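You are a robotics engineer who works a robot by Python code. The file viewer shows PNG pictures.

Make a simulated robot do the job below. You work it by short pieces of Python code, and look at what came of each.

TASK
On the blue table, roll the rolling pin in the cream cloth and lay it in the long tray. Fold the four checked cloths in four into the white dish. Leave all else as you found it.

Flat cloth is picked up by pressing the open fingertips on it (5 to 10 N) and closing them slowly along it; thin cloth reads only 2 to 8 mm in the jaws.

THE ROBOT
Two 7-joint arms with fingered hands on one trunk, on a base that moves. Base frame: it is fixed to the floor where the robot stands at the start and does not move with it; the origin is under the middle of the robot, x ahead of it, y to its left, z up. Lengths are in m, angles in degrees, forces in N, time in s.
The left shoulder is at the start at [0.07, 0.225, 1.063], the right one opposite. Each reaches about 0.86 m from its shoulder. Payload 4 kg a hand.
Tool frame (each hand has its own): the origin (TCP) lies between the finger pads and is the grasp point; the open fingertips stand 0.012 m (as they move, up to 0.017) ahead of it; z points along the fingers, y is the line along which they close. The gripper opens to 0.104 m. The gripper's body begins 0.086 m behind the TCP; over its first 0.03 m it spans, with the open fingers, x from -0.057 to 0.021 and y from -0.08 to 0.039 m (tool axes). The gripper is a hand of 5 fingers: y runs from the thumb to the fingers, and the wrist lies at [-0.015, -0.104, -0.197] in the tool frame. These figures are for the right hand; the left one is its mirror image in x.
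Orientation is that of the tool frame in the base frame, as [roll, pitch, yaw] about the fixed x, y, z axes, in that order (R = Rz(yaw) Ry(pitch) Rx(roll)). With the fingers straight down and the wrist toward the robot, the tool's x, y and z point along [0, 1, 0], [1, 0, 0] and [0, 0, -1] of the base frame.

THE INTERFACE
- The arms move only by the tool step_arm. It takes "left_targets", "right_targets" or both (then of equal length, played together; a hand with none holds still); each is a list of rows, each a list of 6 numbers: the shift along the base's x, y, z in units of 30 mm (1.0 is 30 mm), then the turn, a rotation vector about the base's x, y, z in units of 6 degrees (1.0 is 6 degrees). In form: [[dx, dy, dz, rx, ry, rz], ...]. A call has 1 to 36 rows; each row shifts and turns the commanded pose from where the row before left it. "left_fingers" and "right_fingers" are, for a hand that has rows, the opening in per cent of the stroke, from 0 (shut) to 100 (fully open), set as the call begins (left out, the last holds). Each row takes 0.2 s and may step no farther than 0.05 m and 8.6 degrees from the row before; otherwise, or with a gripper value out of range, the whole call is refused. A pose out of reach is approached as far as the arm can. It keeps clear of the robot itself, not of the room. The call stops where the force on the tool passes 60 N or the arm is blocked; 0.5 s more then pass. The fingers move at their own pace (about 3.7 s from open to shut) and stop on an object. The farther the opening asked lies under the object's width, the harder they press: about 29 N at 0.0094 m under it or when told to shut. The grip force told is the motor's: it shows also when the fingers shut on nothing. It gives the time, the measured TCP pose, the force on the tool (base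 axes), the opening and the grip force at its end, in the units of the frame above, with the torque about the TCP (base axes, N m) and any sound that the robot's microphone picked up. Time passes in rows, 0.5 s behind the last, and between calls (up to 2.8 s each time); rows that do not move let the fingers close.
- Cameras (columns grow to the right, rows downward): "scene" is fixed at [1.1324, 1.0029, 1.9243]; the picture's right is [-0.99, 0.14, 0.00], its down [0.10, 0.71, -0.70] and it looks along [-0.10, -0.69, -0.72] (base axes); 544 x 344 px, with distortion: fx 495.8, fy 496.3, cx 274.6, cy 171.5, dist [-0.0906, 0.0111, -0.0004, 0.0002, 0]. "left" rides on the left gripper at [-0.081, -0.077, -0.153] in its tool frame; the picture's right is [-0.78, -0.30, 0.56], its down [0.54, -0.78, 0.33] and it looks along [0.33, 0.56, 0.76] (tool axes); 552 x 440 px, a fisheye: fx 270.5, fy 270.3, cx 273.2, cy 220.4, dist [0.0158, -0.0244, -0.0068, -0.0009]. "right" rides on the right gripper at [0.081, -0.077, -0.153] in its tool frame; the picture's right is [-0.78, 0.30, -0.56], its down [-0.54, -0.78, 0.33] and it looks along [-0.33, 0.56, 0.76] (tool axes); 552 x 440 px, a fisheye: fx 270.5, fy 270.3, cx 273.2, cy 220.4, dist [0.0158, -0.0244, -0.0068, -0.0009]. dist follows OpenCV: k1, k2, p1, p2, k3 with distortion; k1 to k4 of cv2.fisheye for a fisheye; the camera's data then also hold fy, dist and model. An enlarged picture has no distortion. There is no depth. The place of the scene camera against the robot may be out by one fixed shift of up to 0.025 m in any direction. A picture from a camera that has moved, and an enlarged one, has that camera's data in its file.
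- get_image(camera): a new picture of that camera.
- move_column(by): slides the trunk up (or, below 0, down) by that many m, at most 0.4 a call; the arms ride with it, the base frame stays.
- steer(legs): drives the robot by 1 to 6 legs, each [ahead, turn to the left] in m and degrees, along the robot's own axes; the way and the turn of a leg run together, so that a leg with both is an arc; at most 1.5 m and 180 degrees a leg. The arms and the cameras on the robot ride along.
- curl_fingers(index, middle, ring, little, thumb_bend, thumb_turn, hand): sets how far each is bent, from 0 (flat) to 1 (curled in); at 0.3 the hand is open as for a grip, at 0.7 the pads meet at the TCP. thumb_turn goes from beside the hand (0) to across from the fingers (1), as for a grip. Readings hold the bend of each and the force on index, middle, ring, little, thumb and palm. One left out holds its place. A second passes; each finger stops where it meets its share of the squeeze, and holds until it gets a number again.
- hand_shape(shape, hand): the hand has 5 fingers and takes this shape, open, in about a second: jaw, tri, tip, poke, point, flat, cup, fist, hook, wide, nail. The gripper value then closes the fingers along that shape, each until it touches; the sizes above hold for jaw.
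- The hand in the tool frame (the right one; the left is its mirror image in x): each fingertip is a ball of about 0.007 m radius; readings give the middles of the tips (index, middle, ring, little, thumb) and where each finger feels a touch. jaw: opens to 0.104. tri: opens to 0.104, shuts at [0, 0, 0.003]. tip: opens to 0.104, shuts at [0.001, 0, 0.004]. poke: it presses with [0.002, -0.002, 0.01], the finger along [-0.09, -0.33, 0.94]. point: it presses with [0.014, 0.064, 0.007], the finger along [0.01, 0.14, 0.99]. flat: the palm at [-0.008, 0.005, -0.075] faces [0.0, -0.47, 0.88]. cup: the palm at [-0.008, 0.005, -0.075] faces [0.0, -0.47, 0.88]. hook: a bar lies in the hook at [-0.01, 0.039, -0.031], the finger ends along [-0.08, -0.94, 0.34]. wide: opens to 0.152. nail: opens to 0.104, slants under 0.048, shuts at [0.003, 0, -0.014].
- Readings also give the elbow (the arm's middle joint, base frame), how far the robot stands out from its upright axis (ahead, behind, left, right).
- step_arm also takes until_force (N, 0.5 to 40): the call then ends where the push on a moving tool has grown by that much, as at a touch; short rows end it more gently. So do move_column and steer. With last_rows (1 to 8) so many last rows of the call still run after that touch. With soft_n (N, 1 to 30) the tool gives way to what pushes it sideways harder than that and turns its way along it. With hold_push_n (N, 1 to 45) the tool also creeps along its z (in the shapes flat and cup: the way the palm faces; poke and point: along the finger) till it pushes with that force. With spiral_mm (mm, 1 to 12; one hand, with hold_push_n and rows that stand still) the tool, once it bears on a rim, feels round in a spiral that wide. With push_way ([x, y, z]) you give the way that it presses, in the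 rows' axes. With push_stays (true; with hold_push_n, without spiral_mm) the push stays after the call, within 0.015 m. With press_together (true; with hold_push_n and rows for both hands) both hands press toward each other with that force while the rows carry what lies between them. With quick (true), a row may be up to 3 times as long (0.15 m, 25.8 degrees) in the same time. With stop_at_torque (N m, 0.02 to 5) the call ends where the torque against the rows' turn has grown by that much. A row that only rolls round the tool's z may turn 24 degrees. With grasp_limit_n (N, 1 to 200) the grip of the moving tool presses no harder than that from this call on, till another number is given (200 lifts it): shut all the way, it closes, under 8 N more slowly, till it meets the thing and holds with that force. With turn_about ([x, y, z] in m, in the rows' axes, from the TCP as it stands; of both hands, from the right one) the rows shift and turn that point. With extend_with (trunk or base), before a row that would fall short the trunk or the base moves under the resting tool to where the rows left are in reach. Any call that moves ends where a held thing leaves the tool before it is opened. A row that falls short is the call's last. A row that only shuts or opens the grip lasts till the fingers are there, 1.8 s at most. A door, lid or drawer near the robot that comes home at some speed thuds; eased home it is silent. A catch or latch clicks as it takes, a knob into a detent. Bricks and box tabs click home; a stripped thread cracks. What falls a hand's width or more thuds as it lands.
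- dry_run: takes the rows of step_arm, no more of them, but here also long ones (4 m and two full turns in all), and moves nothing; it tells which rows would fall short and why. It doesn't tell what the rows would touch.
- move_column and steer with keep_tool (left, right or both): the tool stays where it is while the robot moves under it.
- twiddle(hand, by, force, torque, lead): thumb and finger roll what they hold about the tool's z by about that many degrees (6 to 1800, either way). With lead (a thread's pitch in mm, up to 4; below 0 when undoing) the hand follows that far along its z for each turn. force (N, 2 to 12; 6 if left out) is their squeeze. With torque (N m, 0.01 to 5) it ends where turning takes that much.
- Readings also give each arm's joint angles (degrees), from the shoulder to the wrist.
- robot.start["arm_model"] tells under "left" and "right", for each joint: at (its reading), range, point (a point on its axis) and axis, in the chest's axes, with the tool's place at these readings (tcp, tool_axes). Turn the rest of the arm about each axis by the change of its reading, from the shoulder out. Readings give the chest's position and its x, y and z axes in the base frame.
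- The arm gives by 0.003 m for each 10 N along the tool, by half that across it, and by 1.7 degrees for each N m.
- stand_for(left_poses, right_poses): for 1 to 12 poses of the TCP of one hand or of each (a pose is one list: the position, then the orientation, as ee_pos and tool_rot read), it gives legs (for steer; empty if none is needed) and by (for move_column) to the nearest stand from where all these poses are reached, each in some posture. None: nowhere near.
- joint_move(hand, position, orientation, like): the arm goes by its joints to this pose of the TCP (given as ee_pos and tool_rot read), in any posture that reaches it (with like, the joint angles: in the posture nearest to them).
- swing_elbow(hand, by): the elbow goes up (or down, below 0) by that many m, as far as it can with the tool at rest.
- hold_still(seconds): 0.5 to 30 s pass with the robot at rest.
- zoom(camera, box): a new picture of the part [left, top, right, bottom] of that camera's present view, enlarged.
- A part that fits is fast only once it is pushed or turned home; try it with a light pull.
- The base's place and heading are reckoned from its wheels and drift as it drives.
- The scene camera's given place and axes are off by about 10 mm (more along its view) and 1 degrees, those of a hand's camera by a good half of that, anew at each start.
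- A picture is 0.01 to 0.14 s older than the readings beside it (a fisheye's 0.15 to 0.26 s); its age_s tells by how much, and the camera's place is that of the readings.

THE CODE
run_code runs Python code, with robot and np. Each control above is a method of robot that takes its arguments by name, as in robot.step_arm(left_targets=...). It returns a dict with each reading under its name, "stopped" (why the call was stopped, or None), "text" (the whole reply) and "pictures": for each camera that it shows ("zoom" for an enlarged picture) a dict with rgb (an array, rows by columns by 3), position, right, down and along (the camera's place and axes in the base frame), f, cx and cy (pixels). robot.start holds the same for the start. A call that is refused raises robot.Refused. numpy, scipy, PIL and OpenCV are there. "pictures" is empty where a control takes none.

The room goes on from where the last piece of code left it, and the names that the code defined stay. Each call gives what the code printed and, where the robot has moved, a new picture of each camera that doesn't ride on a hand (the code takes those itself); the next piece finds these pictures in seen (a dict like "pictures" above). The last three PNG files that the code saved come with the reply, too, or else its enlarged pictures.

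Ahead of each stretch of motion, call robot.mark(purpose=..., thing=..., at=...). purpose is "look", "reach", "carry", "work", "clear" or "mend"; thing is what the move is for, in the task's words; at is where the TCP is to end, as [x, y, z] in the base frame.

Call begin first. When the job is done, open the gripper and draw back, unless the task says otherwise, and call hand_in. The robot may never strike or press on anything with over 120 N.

Request:
begin()

```text
The code runs in /workdir/runs/start0.
time: 0.0
left_ee_pos: [0.521, 0.0569, 0.9764]
left_tool_rot: [180.0, 0.0, 90.1]
left_contact_force: [0.0, 0.0, 0.0]
left_moment: [0.0, 0.0, 0.0]
left_gripper_width: 0.1037
left_grip_force: 0.1
left_shape: jaw
left_bend: [0.3, 0.3, 0.3, 0.3, 0.3, 0.97]
left_finger forces: [0.0, 0.0, 0.0, 0.0, 0.1, 0.0]
left_fingertips: [[-0.0056, 0.0584, 0.0032], [0.0102, 0.0592, 0.0047], [0.0277, 0.06, 0.0003], [0.0428, 0.0577, -0.0197], [0.0006, -0.059, 0.002]]
left_joint angles: [94.8, 28.9, -75.0, 111.2, 63.2, -98.2, 76.7]
left_elbow: [0.367, 0.368, 1.093]
right_ee_pos: [0.4272, -0.332, 1.0364]
right_tool_rot: [-179.9, -0.1, 89.9]
right_contact_force: [0.0, 0.0, 0.0]
right_moment: [0.0, 0.0, 0.0]
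right_gripper_width: 0.1037
right_grip_force: 0.1
right_shape: jaw
right_bend: [0.3, 0.3, 0.3, 0.3, 0.3, 0.97]
right_finger forces: [0.0, 0.1, 0.0, 0.1, 0.0, 0.0]
right_fingertips: [[0.0056, 0.0585, 0.0031], [-0.0118, 0.059, 0.0041], [-0.0284, 0.0594, 0.0002], [-0.0426, 0.0564, -0.0184], [0.0005, -0.0592, 0.0019]]
right_joint angles: [11.2, 121.2, 7.8, 125.6, 103.0, -57.5, 41.2]
right_elbow: [0.056, -0.506, 1.237]
trunk travel left (down, up): [-0.558, 0.382]
robot x, y, heading: [0.0036, 0.0022, 0.0]
stands out: [0.6, 0.27, 0.44, 0.59]
chest position: [0.0002, -0.0001, 1.0627]
chest axes: [[1.0, 0.0, -0.0001], [0.0, 1.0, 0.0001], [0.0001, -0.0001, 1.0]]
at 0 s; pictures: scene
```

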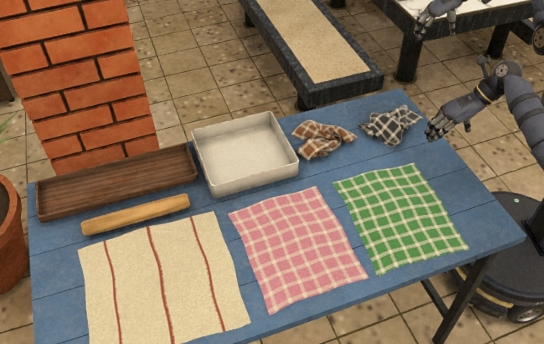

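```python
import numpy as np, cv2, json
from PIL import Image
print(robot.start.keys())
for k,v in robot.start.items():
    if k not in('pictures','text'): print(k,v)
p=robot.start['pictures']['scene']
print({k:v for k,v in p.items() if k!='rgb'})
Image.fromarray(p['rgb']).resize((1632,1032),Image.LANCZOS).save('s.png')
for c in ['left','right']:
    r=robot.get_image(camera=c)
    q=r['pictures'][c]
    print({k:v for k,v in q.items() if k!='rgb'})
    Image.fromarray(q['rgb']).resize((1104,880),Image.LANCZOS).save(c+'.png')
```

```text
dict_keys(['stopped', 'text', 'time', 'left_ee_pos', 'left_tool_rot', 'left_contact_force', 'left_moment', 'left_gripper_width', 'left_grip_force', 'left_shape', 'left_bend', 'left_finger forces', 'left_fingertips', 'left_joint angles', 'left_elbow', 'right_ee_pos', 'right_tool_rot', 'right_contact_force', 'right_moment', 'right_gripper_width', 'right_grip_force', 'right_shape', 'right_bend', 'right_finger forces', 'right_fingertips', 'right_joint angles', 'right_elbow', 'trunk travel left (down, up)', 'robot x, y, heading', 'stands out', 'chest position', 'chest axes', 'pictures', 'arm_model'])
stopped None
time 0.0
left_ee_pos [0.521, 0.0569, 0.9764]
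left_tool_rot [180.0, 0.0, 90.1]
left_contact_force [0.0, 0.0, 0.0]
left_moment [0.0, 0.0, 0.0]
left_gripper_width 0.1037
left_grip_force 0.1
left_shape jaw
left_bend [0.3, 0.3, 0.3, 0.3, 0.3, 0.97]
left_finger forces [0.0, 0.0, 0.0, 0.0, 0.1, 0.0]
left_fingertips [[-0.0056, 0.0584, 0.0032], [0.0102, 0.0592, 0.0047], [0.0277, 0.06, 0.0003], [0.0428, 0.0577, -0.0197], [0.0006, -0.059, 0.002]]
left_joint angles [94.8, 28.9, -75.0, 111.2, 63.2, -98.2, 76.7]
left_elbow [0.367, 0.368, 1.093]
right_ee_pos [0.4272, -0.332, 1.0364]
right_tool_rot [-179.9, -0.1, 89.9]
right_contact_force [0.0, 0.0, 0.0]
right_moment [0.0, 0.0, 0.0]
right_gripper_width 0.1037
right_grip_force 0.1
right_shape jaw
right_bend [0.3, 0.3, 0.3, 0.3, 0.3, 0.97]
right_finger forces [0.0, 0.1, 0.0, 0.1, 0.0, 0.0]
right_fingertips [[0.0056, 0.0585, 0.0031], [-0.0118, 0.059, 0.0041], [-0.0284, 0.0594, 0.0002], [-0.0426, 0.0564, -0.0184], [0.0005, -0.0592, 0.0019]]
right_joint angles [11.2, 121.2, 7.8, 125.6, 103.0, -57.5, 41.2]
right_elbow [0.056, -0.506, 1.237]
trunk travel left (down, up) [-0.558, 0.382]
robot x, y, heading [0.0036, 0.0022, 0.0]
stands out [0.6, 0.27, 0.44, 0.59]
chest position [0.0002, -0.0001, 1.0627]
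chest axes [[1.0, 0.0, -0.0001], [0.0, 1.0, 0.0001], [0.0001, -0.0001, 1.0]]
arm_model {'left': {'at': [94.78, 28.91, -75.01, 111.25, 63.23, -98.15, 76.71], 'range': [[-66.0, 170.0], [-23.0, 147.0], [-147.0, 147.0], [2.0, 144.0], [-164.0, 164.0], [-115.0, 115.0], [-172.0, 172.0]], 'point': [[0.0699, 0.1551, 0.0001], [0.0699, 0.2251, 0.0001], [0.1562, 0.273, 0.0073], [0.3666, 0.3677, 0.0301], [0.3957, 0.2751, 0.0584], [0.4163, 0.072, 0.1112], [0.4494, 0.072, 0.0672]], 'axis': [[0.0, -1.0, 0.0001], [-0.0835, 0.0001, 0.9965], [-0.8723, -0.4835, -0.0731], [0.2053, -0.2265, -0.9521], [-0.0975, 0.9633, -0.2501], [-0.777, -0.2307, -0.5857], [-0.6018, -0.0007, 0.7986]], 'slides': [False, False, False, False, False, False, False], 'tcp': [0.5207, 0.0571, -0.0861], 'tool_axes': [[-0.001, 1.0, 0.0001], [1.0, 0.001, 0.0], [0.0, 0.0001, -1.0]]}, 'right': {'at': [11.16, 121.22, 7.8, 125.58, 102.99, -57.52, 41.24], 'range': [[-66.0, 170.0], [-23.0, 147.0], [-147.0, 147.0], [2.0, 144.0], [-164.0, 164.0], [-115.0, 115.0], [-172.0, 172.0]], 'point': [[0.0699, -0.1549, 0.0001], [0.0699, -0.2249, 0.0001], [0.0599, -0.3096, 0.0504], [0.0557, -0.5057, 0.174], [0.1475, -0.4637, 0.1812], [0.3226, -0.3468, 0.1712], [0.3557, -0.3468, 0.1273]], 'axis': [[0.0, -1.0, 0.0001], [-0.9811, 0.0, -0.1936], [-0.1004, -0.8552, 0.5086], [-0.2973, 0.5136, 0.8049], [0.8307, 0.5548, -0.0472], [0.5256, -0.7532, 0.3955], [0.6011, -0.0002, -0.7991]], 'slides': [False, False, False, False, False, False, False], 'tcp': [0.4269, -0.3318, -0.0261], 'tool_axes': [[0.0017, 1.0, 0.001], [1.0, -0.0017, -0.0008], [-0.0008, 0.001, -1.0]]}}
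{'position': array([1.1324, 1.0029, 1.9243]), 'right': array([-0.9905,  0.1376,  0.    ]), 'down': array([ 0.0986,  0.71  , -0.6973]), 'along': array([-0.0959, -0.6906, -0.7168]), 'f': 495.8, 'cx': 274.6, 'cy': 171.5, 'fy': 496.3, 'dist': array([-0.0906,  0.0111, -0.0004,  0.0002,  0.    ]), 'model': 'radial', 'age_s': 0.109}
{'position': array([ 0.4443, -0.0249,  1.1286]), 'right': array([-0.2956, -0.7767, -0.5562]), 'down': array([-0.777 ,  0.5342, -0.333 ]), 'along': array([ 0.5557,  0.3337, -0.7614]), 'f': 270.5, 'cx': 273.2, 'cy': 220.4, 'fy': 270.3, 'dist': array([ 0.0158, -0.0244, -0.0068, -0.0009]), 'model': 'fisheye', 'age_s': 0.185}
{'position': array([ 0.3522, -0.2512,  1.1901]), 'right': array([ 0.2944, -0.7769,  0.5566]), 'down': array([-0.7785, -0.5327, -0.3318]), 'along': array([ 0.5543, -0.3356, -0.7617]), 'f': 270.5, 'cx': 273.2, 'cy': 220.4, 'fy': 270.3, 'dist': array([ 0.0158, -0.0244, -0.0068, -0.0009]), 'model': 'fisheye', 'age_s': 0.178}
at 0 s; pictures: s.png, left.png, right.png
```

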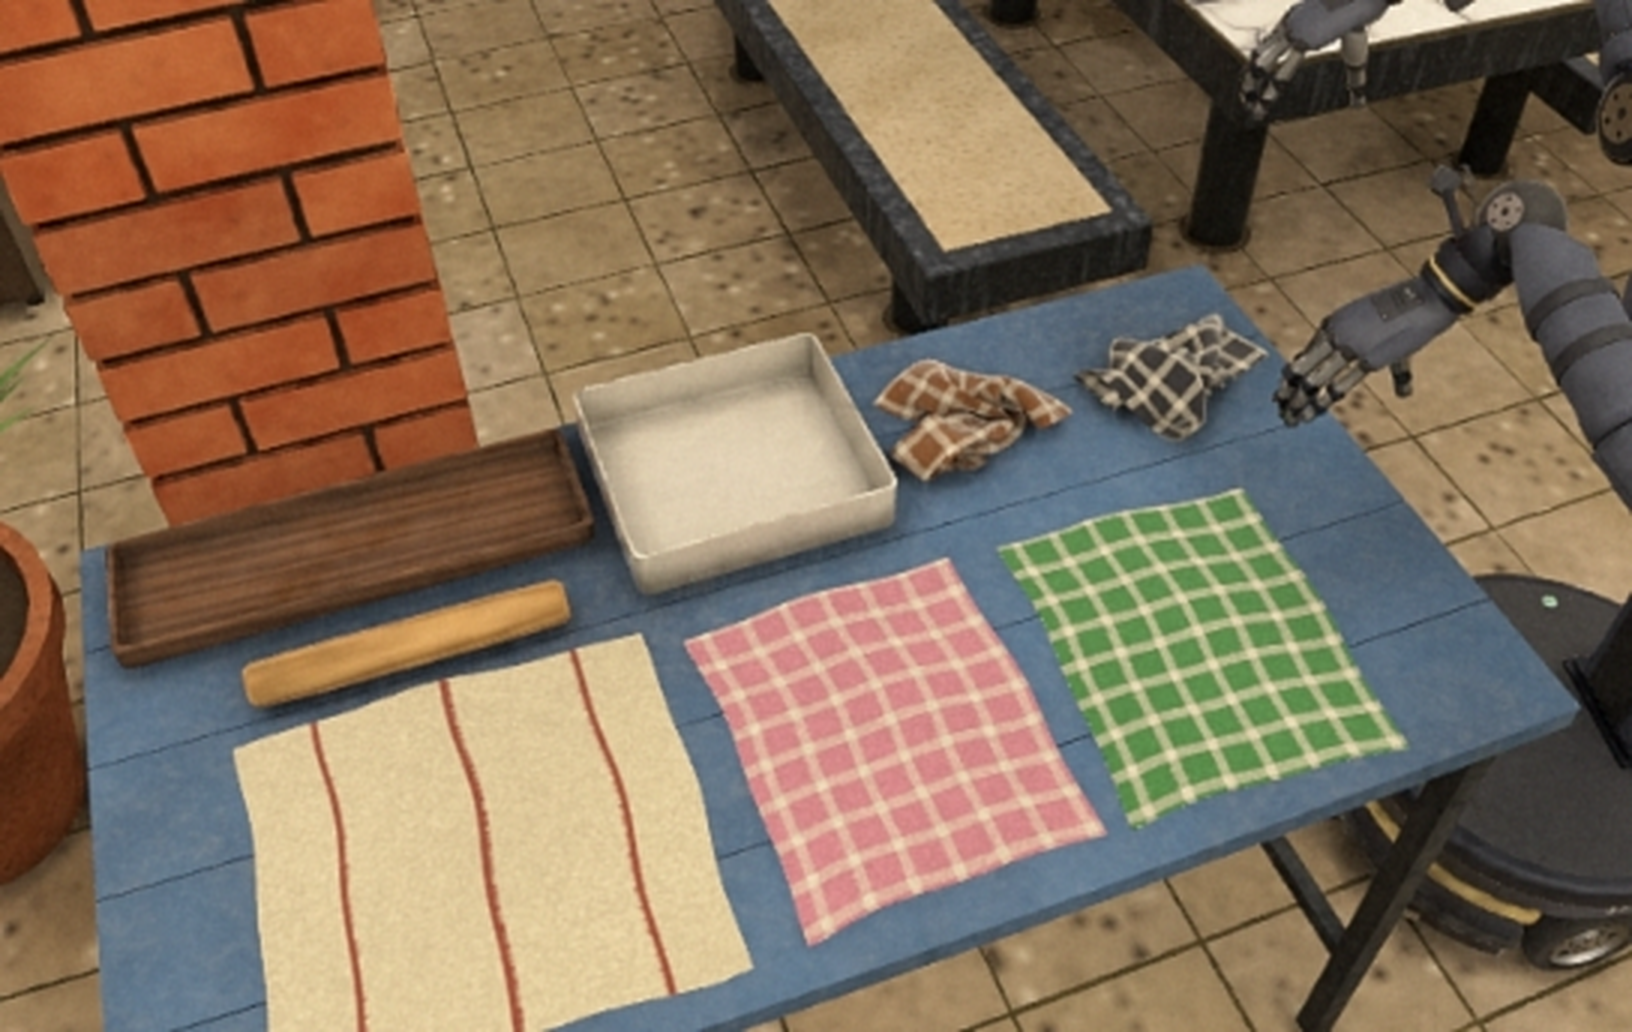

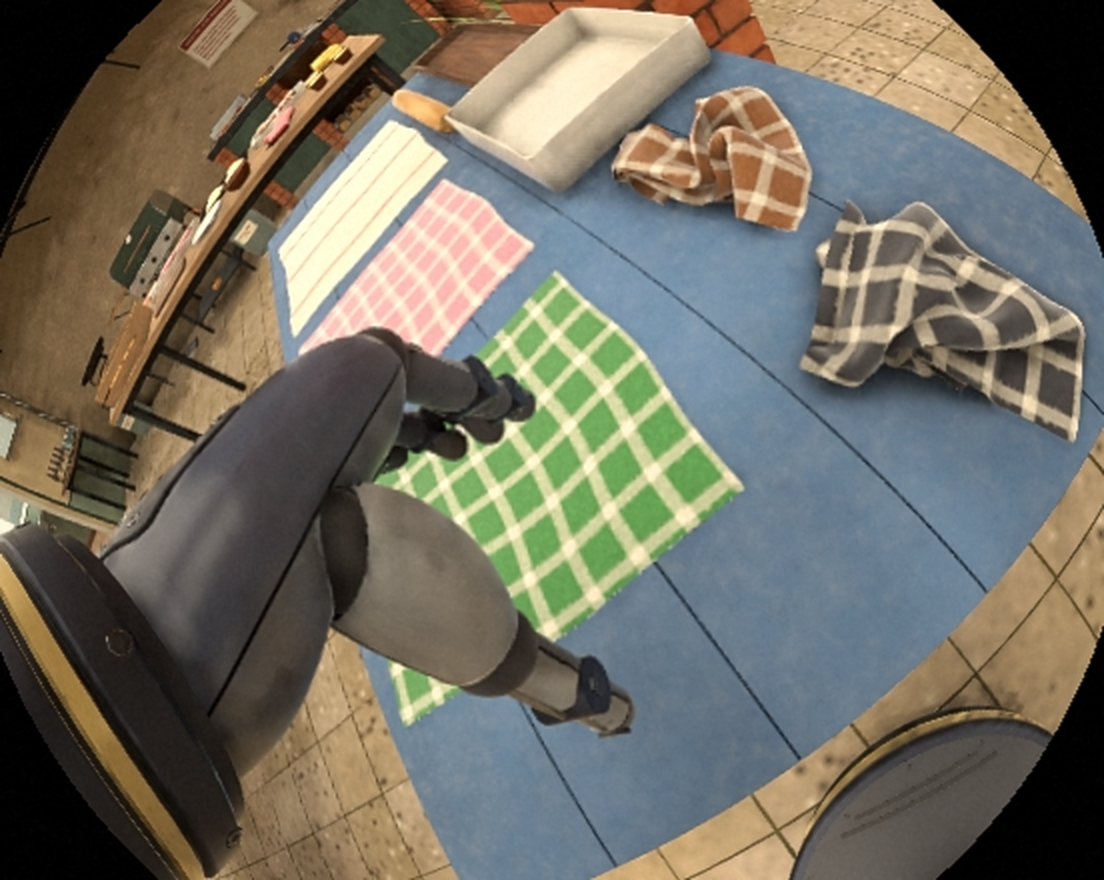

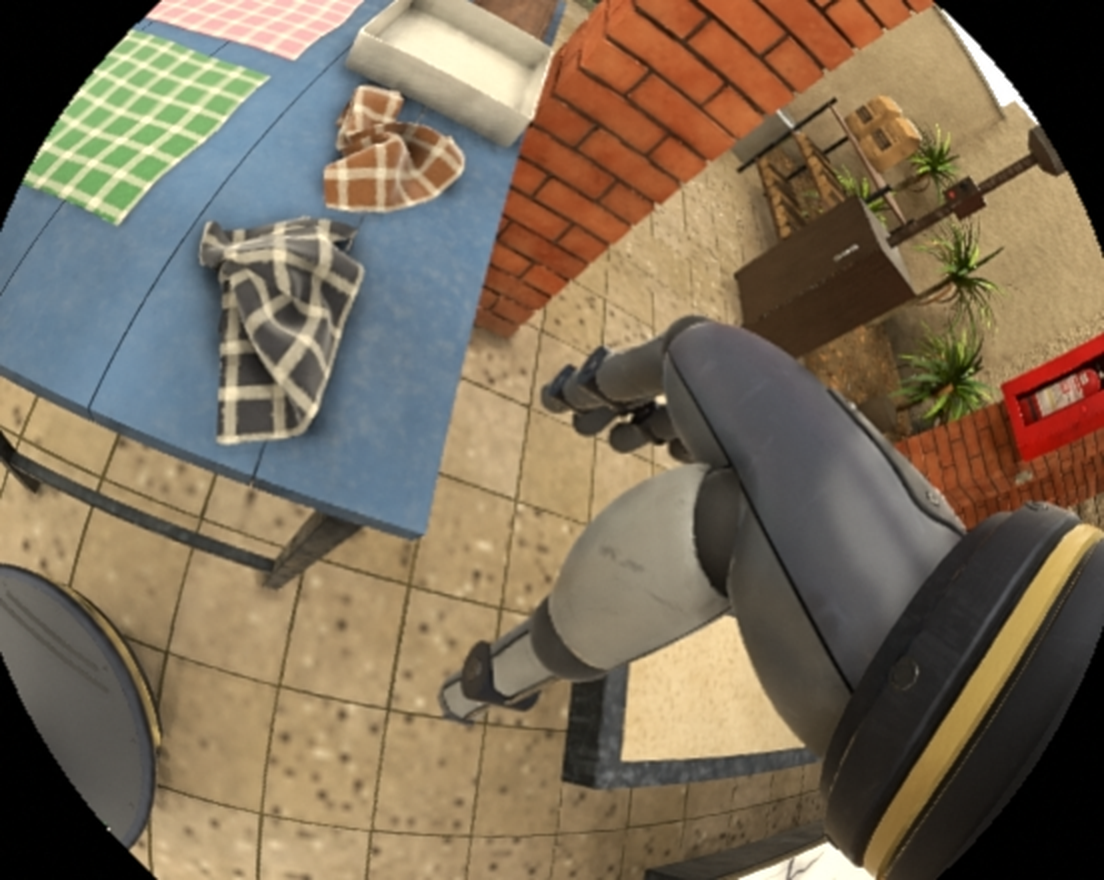

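```python
from scipy.spatial.transform import Rotation as Rot
from scipy.optimize import least_squares
def camK(p): return np.array([[p['f'],0,p['cx']],[0,p.get('fy',p['f']),p['cy']],[0,0,1.]])
def camR(p): return np.array([p['right'],p['down'],p['along']],float)
def proj(p,P):
    P=np.asarray(P,float); sh=P.shape[:-1]; Q=(P.reshape(-1,3)-np.array(p['position']))@camR(p).T
    m=p.get('model',None); d=p.get('dist',None)
    if m=='fisheye':
        r=np.hypot(Q[:,0],Q[:,1])+1e-12; th=np.arctan2(r,Q[:,2])
        td=th*(1+d[0]*th**2+d[1]*th**4+d[2]*th**6+d[3]*th**8)
        x=Q[:,0]/r*td; y=Q[:,1]/r*td
        bad=th>1.25
    else:
        x=Q[:,0]/Q[:,2]; y=Q[:,1]/Q[:,2]; r2=x*x+y*y
        bad=(Q[:,2]<=0)|(r2>2)
        if d is not None and len(d)==5:
            f=1+d[0]*r2+d[1]*r2**2+d[4]*r2**3
            x,y=x*f+2*d[2]*x*y+d[3]*(r2+2*x*x), y*f+d[2]*(r2+2*y*y)+2*d[3]*x*y
    u=x*p['f']+p['cx']; v=y*p.get('fy',p['f'])+p['cy']
    u[bad]=-1e4; v[bad]=-1e4
    return np.stack([u,v],-1).reshape(sh+(2,))
def ray(p,uv):
    m=p.get('model',None); d=p.get('dist',None)
    x=(uv[0]-p['cx'])/p['f']; y=(uv[1]-p['cy'])/p.get('fy',p['f'])
    if m=='fisheye':
        td=np.hypot(x,y)+1e-12; th=td
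        for i in range(30): th=td/(1+d[0]*th**2+d[1]*th**4+d[2]*th**6+d[3]*th**8)
        v=np.array([x/td*np.sin(th),y/td*np.sin(th),np.cos(th)])
    elif d is not None and len(d)==5:
        q=cv2.undistortPoints(np.array([[uv]],float),camK(p),np.array(d,float))[0,0]; v=np.array([q[0],q[1],1])
    else: v=np.array([x,y,1])
    v=camR(p).T@v; return v/np.linalg.norm(v)
def onz(p,uv,z):
    v=ray(p,uv); o=np.array(p['position']); return o+v*(z-o[2])/v[2]
def tri(obs):
    A=np.zeros((3,3)); b=np.zeros(3)
    for p,uv in obs:
        v=ray(p,uv); M=np.eye(3)-np.outer(v,v); A+=M; b+=M@np.array(p['position'])
    X=np.linalg.solve(A,b)
    return X,[round(float(np.linalg.norm(np.cross(ray(p,uv),X-np.array(p['position'])))),4) for p,uv in obs]
S0=robot.start['pictures']['scene']
L0=robot.get_image(camera='left')['pictures']['left']; R0=robot.get_image(camera='right')['pictures']['right']
def u3(a,b): return ((a+.5)/3-.5,(b+.5)/3-.5)
def u2(a,b): return ((a+.5)/2-.5,(b+.5)/2-.5)
np.set_printoptions(precision=4,suppress=True,linewidth=160)
pts={'g1':((1241,490),(743,488),(118,223)),'g2':((999,549),(556,271),(270,76)),'p1':((947,558),(535,245),(294,59)),'g3':((1407,748),(406,725),None),'p2':((685,641),(444,180),None),'c1':((641,633),(448,161),None),'tc':((1200,265),None,(426,534)),'k':((1268,352),(1075,441),(219,443))}
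for k,(a,b,c) in pts.items():
    o=[(S0,u3(*a))]+([(L0,u2(*b))] if b else [])+([(R0,u2(*c))] if c else [])
    print(k,tri(o), tri(o[1:]) if len(o)==3 else '')
```

```text
g1 (array([ 0.5514, -0.0069,  0.8439]), [0.008, 0.0068, 0.0049]) (array([0.5558, 0.0014, 0.8275]), [0.0006, 0.0006])
g2 (array([0.8118, 0.0366, 0.8318]), [0.0152, 0.0069, 0.0084]) (array([0.8048, 0.0409, 0.8306]), [0.0005, 0.0005])
p1 (array([0.8647, 0.0429, 0.8306]), [0.0173, 0.0074, 0.0101]) (array([0.8519, 0.0459, 0.8323]), [0.0004, 0.0004])
g3 (array([0.5092, 0.3094, 0.8289]), [0.0045, 0.0045]) 
p2 (array([1.1348, 0.1068, 0.8249]), [0.0136, 0.0136]) 
c1 (array([1.1761, 0.0912, 0.8248]), [0.0134, 0.0134]) 
tc (array([ 0.4833, -0.3477,  0.8688]), [0.0154, 0.0154]) 
k (array([ 0.4601, -0.1887,  0.8568]), [0.0159, 0.0176, 0.0077]) (array([ 0.464 , -0.1873,  0.822 ]), [0.0002, 0.0002])
at 0 s; pictures: none, as the robot has not moved
```

```python
ZT=0.828
def ortho(p,x0,x1,y0,y1,z=None,res=0.001,grid=0.1,label=True):
    # image: right = -x ; down = +y  (like the scene camera)
    z=ZT if z is None else z
    xs=np.arange(x1,x0,-res); ys=np.arange(y0,y1,res)
    X,Y=np.meshgrid(xs,ys); uv=proj(p,np.stack([X,Y,np.full_like(X,z)],-1)).astype(np.float32)
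    im=cv2.remap(np.ascontiguousarray(p['rgb']),uv[...,0],uv[...,1],cv2.INTER_CUBIC)
    if grid:
        ov=im.copy()
        for x in np.arange(np.ceil(x0/grid)*grid,x1,grid):
            c=int(round((x1-x)/res)); cv2.line(ov,(c,0),(c,im.shape[0]),(255,255,0),1)
        for y in np.arange(np.ceil(y0/grid)*grid,y1,grid):
            r=int(round((y-y0)/res)); cv2.line(ov,(0,r),(im.shape[1],r),(255,255,0),1)
        im=cv2.addWeighted(im,0.65,ov,0.35,0)
        for x in np.arange(np.ceil(x0/grid)*grid,x1,grid):
            c=int(round((x1-x)/res)); cv2.putText(im,'%.2f'%x,(c+2,12),0,0.4,(255,255,255),1,cv2.LINE_AA)
        for y in np.arange(np.ceil(y0/grid)*grid,y1,grid):
            r=int(round((y-y0)/res)); cv2.putText(im,'%.2f'%y,(2,r-2),0,0.4,(255,255,255),1,cv2.LINE_AA)
    return im
def save(im,n): Image.fromarray(im).save(n)
save(ortho(S0,0.2,1.8,-0.45,0.6),'a.png'); save(ortho(L0,0.2,1.8,-0.45,0.6),'b.png'); save(ortho(R0,0.2,1.8,-0.45,0.6),'c.png')
```

```text
at 0 s; pictures: a.png, b.png, c.png
```

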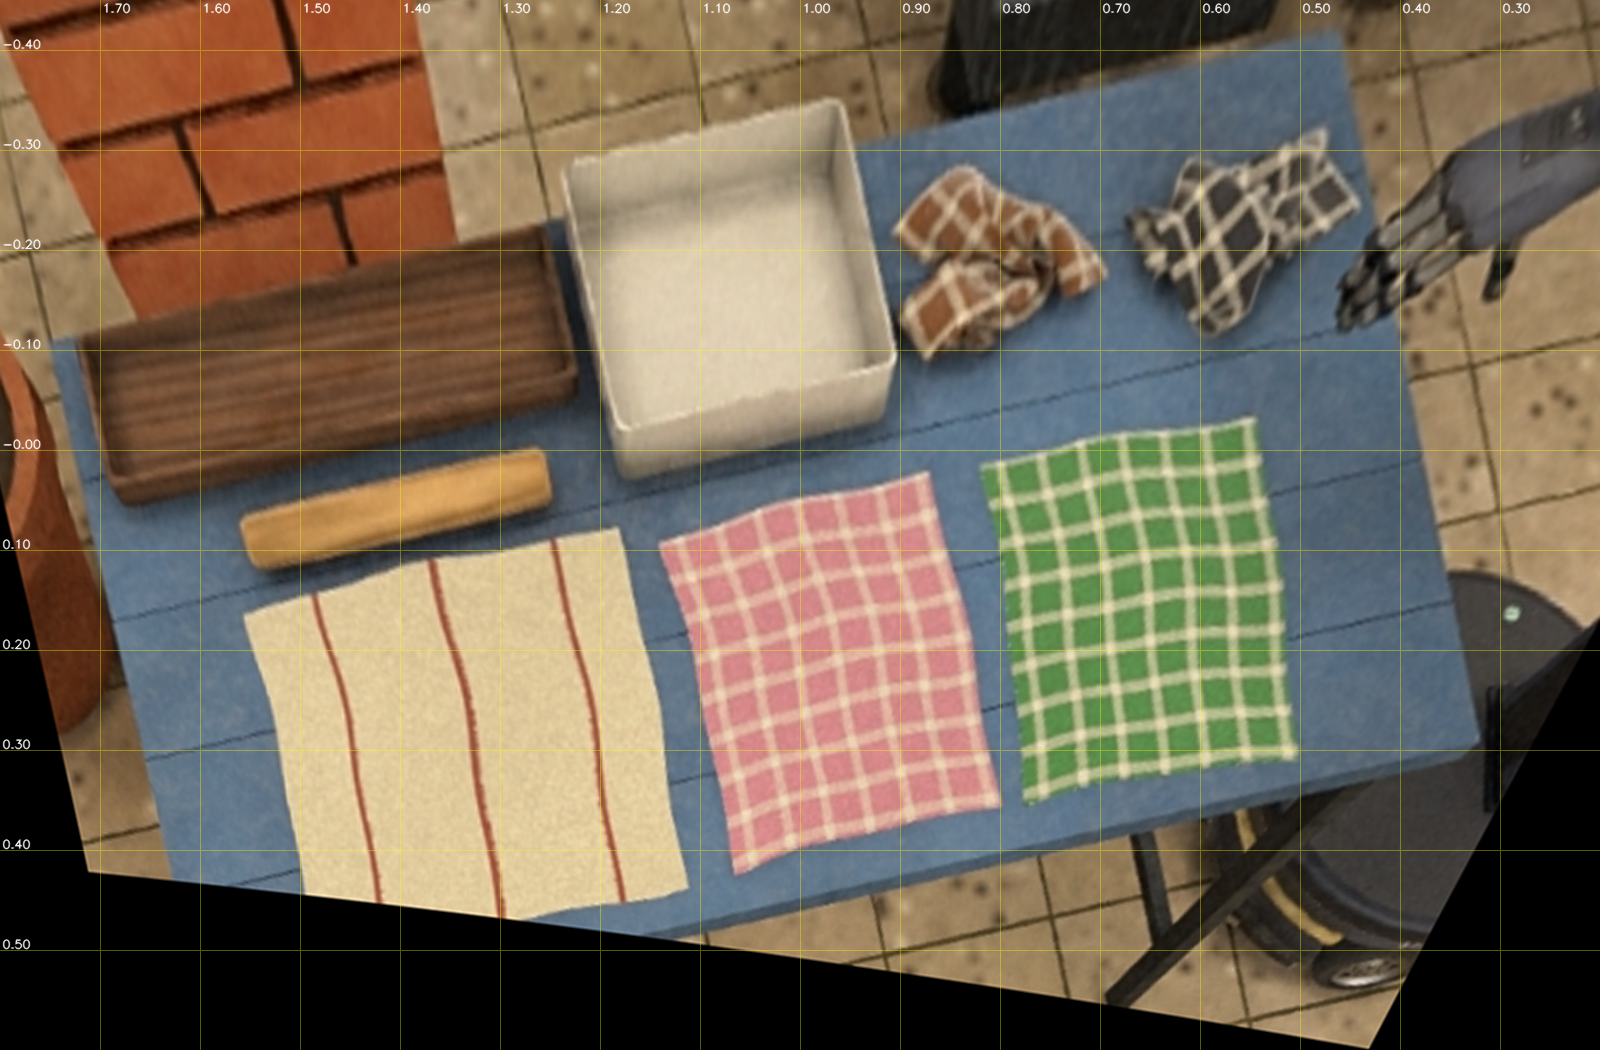

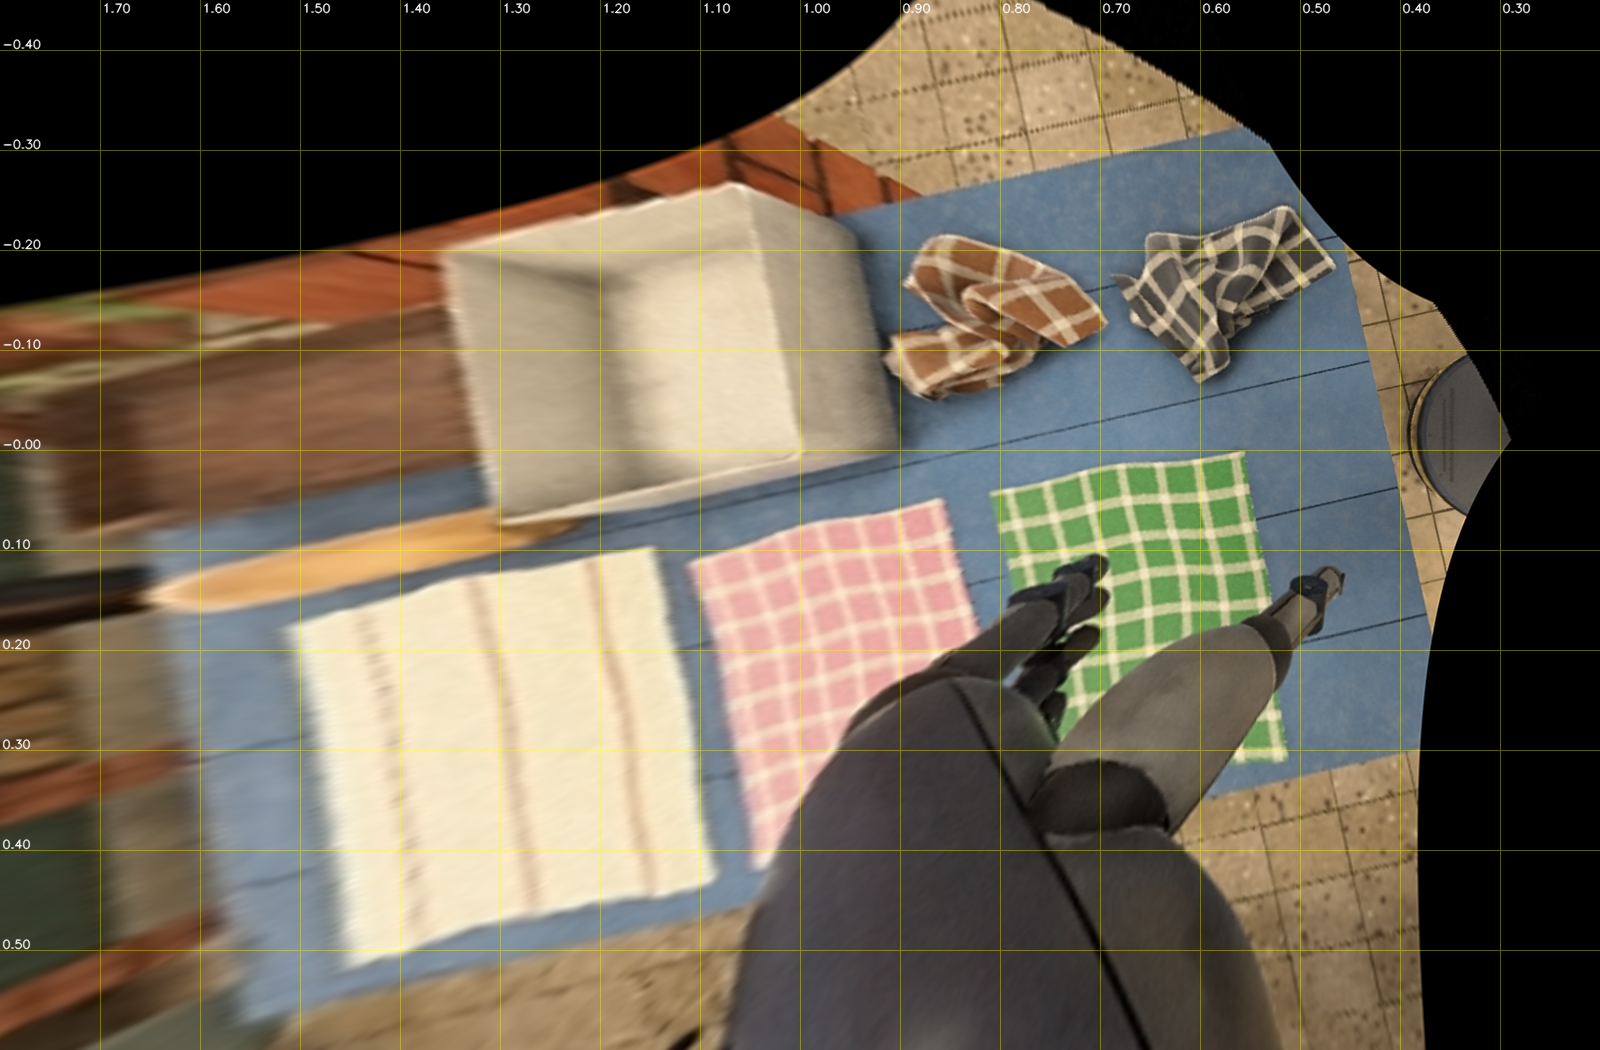

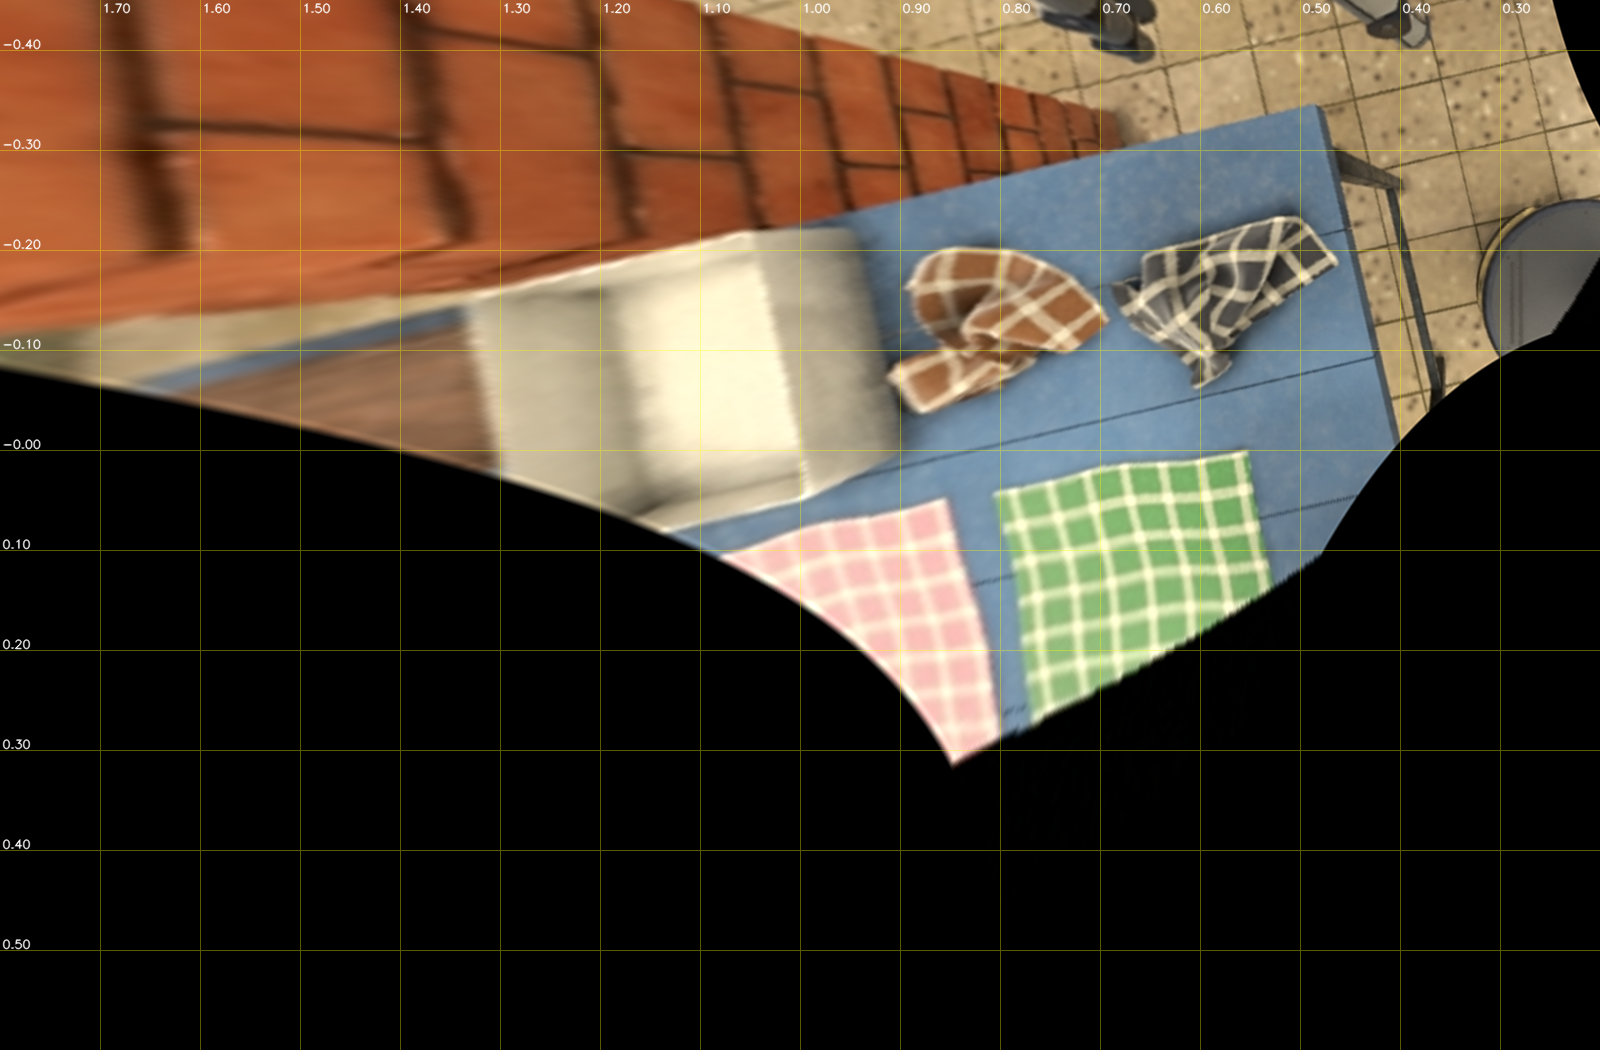

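```python
Z={}
for n,b in {'crump':[280,90,440,190],'pin':[20,130,230,260],'dish':[180,95,320,205],'cream':[60,195,270,344],'pink':[215,170,385,325],'green':[320,150,490,290],'corner':[400,160,544,344]}.items():
    r=robot.zoom(camera='scene',box=b); Z[n]=r['pictures']['zoom']
    print(n,Z[n]['rgb'].shape,{k:v for k,v in Z[n].items() if k!='rgb'})
save(Z['crump']['rgb'],'a.png'); save(Z['pin']['rgb'],'b.png'); save(Z['corner']['rgb'],'c.png')
```

```text
crump (346, 544, 3) {'position': array([1.1324, 1.0029, 1.9243]), 'right': array([-0.9905,  0.1376,  0.    ]), 'down': array([ 0.0986,  0.71  , -0.6973]), 'along': array([-0.0959, -0.6906, -0.7168]), 'f': 1663.8, 'cx': -18.2, 'cy': 279.7, 'age_s': 0.109}
pin (346, 544, 3) {'position': array([1.1324, 1.0029, 1.9243]), 'right': array([-0.9905,  0.1376,  0.    ]), 'down': array([ 0.0986,  0.71  , -0.6973]), 'along': array([-0.0959, -0.6906, -0.7168]), 'f': 1241.4, 'cx': 655.7, 'cy': 112.0, 'age_s': 0.109}
dish (346, 544, 3) {'position': array([1.1324, 1.0029, 1.9243]), 'right': array([-0.9905,  0.1376,  0.    ]), 'down': array([ 0.0986,  0.71  , -0.6973]), 'along': array([-0.0959, -0.6906, -0.7168]), 'f': 1552.1, 'cx': 349.5, 'cy': 240.3, 'age_s': 0.109}
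cream (346, 544, 3) {'position': array([1.1324, 1.0029, 1.9243]), 'right': array([-0.9905,  0.1376,  0.    ]), 'down': array([ 0.0986,  0.71  , -0.6973]), 'along': array([-0.0959, -0.6906, -0.7168]), 'f': 1112.6, 'cx': 525.1, 'cy': -52.8, 'age_s': 0.109}
pink (346, 544, 3) {'position': array([1.1324, 1.0029, 1.9243]), 'right': array([-0.9905,  0.1376,  0.    ]), 'down': array([ 0.0986,  0.71  , -0.6973]), 'along': array([-0.0959, -0.6906, -0.7168]), 'f': 1091.6, 'cx': 214.9, 'cy': 3.3, 'age_s': 0.109}
green (346, 544, 3) {'position': array([1.1324, 1.0029, 1.9243]), 'right': array([-0.9905,  0.1376,  0.    ]), 'down': array([ 0.0986,  0.71  , -0.6973]), 'along': array([-0.0959, -0.6906, -0.7168]), 'f': 1198.3, 'cx': -49.4, 'cy': 52.6, 'age_s': 0.109}
corner (346, 544, 3) {'position': array([1.1324, 1.0029, 1.9243]), 'right': array([-0.9905,  0.1376,  0.    ]), 'down': array([ 0.0986,  0.71  , -0.6973]), 'along': array([-0.0959, -0.6906, -0.7168]), 'f': 896.8, 'cx': 26.1, 'cy': 21.1, 'age_s': 0.109}
at 0 s; pictures: a.png, b.png, c.png
```

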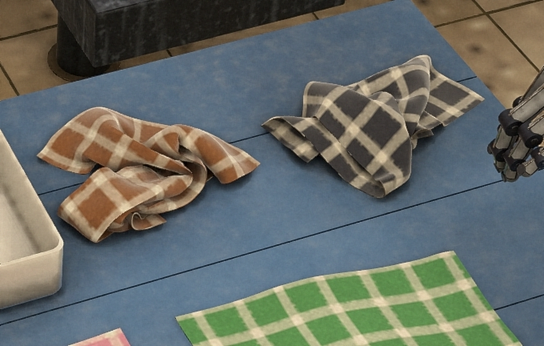

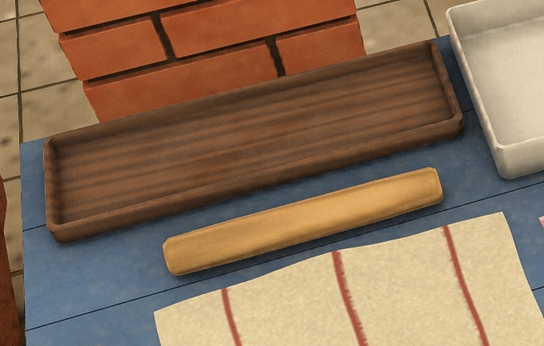

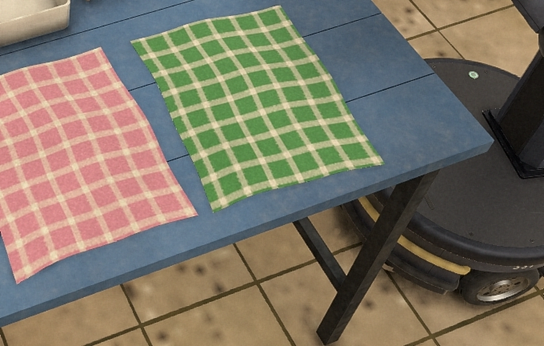

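```python
CORR={'scene':np.zeros(6),'left':np.zeros(6),'right':np.zeros(6)}  # in camera axes: shift, rotvec
def fixcam(p,name,base=None,c=None):
    c=CORR[name] if c is None else c
    base=p if base is None else base
    Rb=camR(base).T
    dR=Rb@Rot.from_rotvec(c[3:]).as_matrix()@Rb.T
    q=dict(p); q['position']=np.array(p['position'])+Rb@c[:3]
    for k in('right','down','along'): q[k]=dR@np.array(p[k])
    return q
class Shot:
    "one view of one camera with enlarged tiles"
    def __init__(s,name,tiles=True,box=None,n=None):
        s.name=name; s.base=robot.get_image(camera=name)['pictures'][name]; s.tiles=[]
        H,W=s.base['rgb'].shape[:2]
        if tiles:
            l,t,r,b=box or (0,0,W,H); n=n or 4
            w=(r-l)/n; h=(b-t)/n
            for i in range(n):
                for j in range(n):
                    bx=[max(0,l+i*w-6),max(0,t+j*h-6),min(W,l+(i+1)*w+6),min(H,t+(j+1)*h+6)]
                    try: s.tiles.append(robot.zoom(camera=name,box=[int(v) for v in bx])['pictures']['zoom'])
                    except Exception as e: pass
    def cam(s,c=None): return fixcam(s.base,s.name,c=c)
    def sample(s,P,raw=False):
        f=(lambda p:p) if raw else (lambda p:fixcam(p,s.name,s.base))
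        uv=proj(f(s.base),P).astype(np.float32)
        im=cv2.remap(np.ascontiguousarray(s.base['rgb']),uv[...,0],uv[...,1],cv2.INTER_CUBIC)
        best=np.zeros(P.shape[:2])
        for t in s.tiles:
            uv=proj(f(t),P).astype(np.float32); H,W=t['rgb'].shape[:2]
            m=np.minimum(np.minimum(uv[...,0],W-1-uv[...,0]),np.minimum(uv[...,1],H-1-uv[...,1]))
            k=m>np.maximum(best,1)
            if k.any():
                j=cv2.remap(np.ascontiguousarray(t['rgb']),uv[...,0],uv[...,1],cv2.INTER_LINEAR)
                im[k]=j[k]; best[k]=m[k]
        return im
import time; t0=time.time()
sS=Shot('scene',n=5); sL=Shot('left'); sR=Shot('right'); print(time.time()-t0,len(sS.tiles),len(sL.tiles))
print({k:v for k,v in sL.tiles[5].items() if k!='rgb'})
TH=np.radians(13.1); TO=np.array([0.3335,0.288,0.]); 
def Tax(): return np.array([[np.sin(TH),-np.cos(TH),0],[np.cos(TH),np.sin(TH),0],[0,0,1]]).T  # columns: D,U,Z
def t2b(p): return np.asarray(p,float)@Tax().T+TO+np.array([0,0,ZT])
def b2t(p): return (np.asarray(p,float)-TO-np.array([0,0,ZT]))@Tax()
def tgrid(d0,d1,u0,u1,h,res):
    us=np.arange(u1,u0,-res); ds=np.arange(d1,d0,-res); Ug,Dg=np.meshgrid(us,ds)
    return np.stack([Dg,Ug,np.full_like(Dg,h)],-1)
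def top(s,d0=-0.05,d1=0.7,u0=-0.05,u1=1.35,h=0,res=0.001,grid=0.05,raw=False,marks=None):
    im=s.sample(t2b(tgrid(d0,d1,u0,u1,h,res)),raw)
    if grid:
        ov=im.copy(); us=np.arange(np.ceil(u0/grid)*grid,u1,grid); ds=np.arange(np.ceil(d0/grid)*grid,d1,grid)
        for u in us: c=int(round((u1-u)/res)); cv2.line(ov,(c,0),(c,im.shape[0]),(0,255,255),1)
        for d in ds: r=int(round((d1-d)/res)); cv2.line(ov,(0,r),(im.shape[1],r),(0,255,255),1)
        im=cv2.addWeighted(im,0.7,ov,0.3,0)
        for u in us: c=int(round((u1-u)/res)); cv2.putText(im,'%.2f'%u,(c+2,12),0,0.4,(255,255,255),1,cv2.LINE_AA)
        for d in ds: r=int(round((d1-d)/res)); cv2.putText(im,'%.2f'%d,(2,r-2),0,0.4,(255,255,255),1,cv2.LINE_AA)
    for m in (marks or []): cv2.drawMarker(im,(int(round((u1-m[1])/res)),int(round((d1-m[0])/res))),(255,0,255),cv2.MARKER_CROSS,12,1)
    return im
save(top(sS,u1=1.45,d1=0.8),'a.png'); save(top(sL,u1=1.45,d1=0.8),'b.png'); save(top(sR,u1=1.45,d1=0.8),'c.png')
```

```text
26.38204264640808 25 16
{'position': array([ 0.4443, -0.0249,  1.1286]), 'right': array([-0.2956, -0.7767, -0.5562]), 'down': array([-0.777 ,  0.5342, -0.333 ]), 'along': array([ 0.5557,  0.3337, -0.7614]), 'f': 845.7, 'cx': 522.7, 'cy': 481.9, 'age_s': 0.185}
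at 0 s; pictures: a.png, b.png, c.png
```

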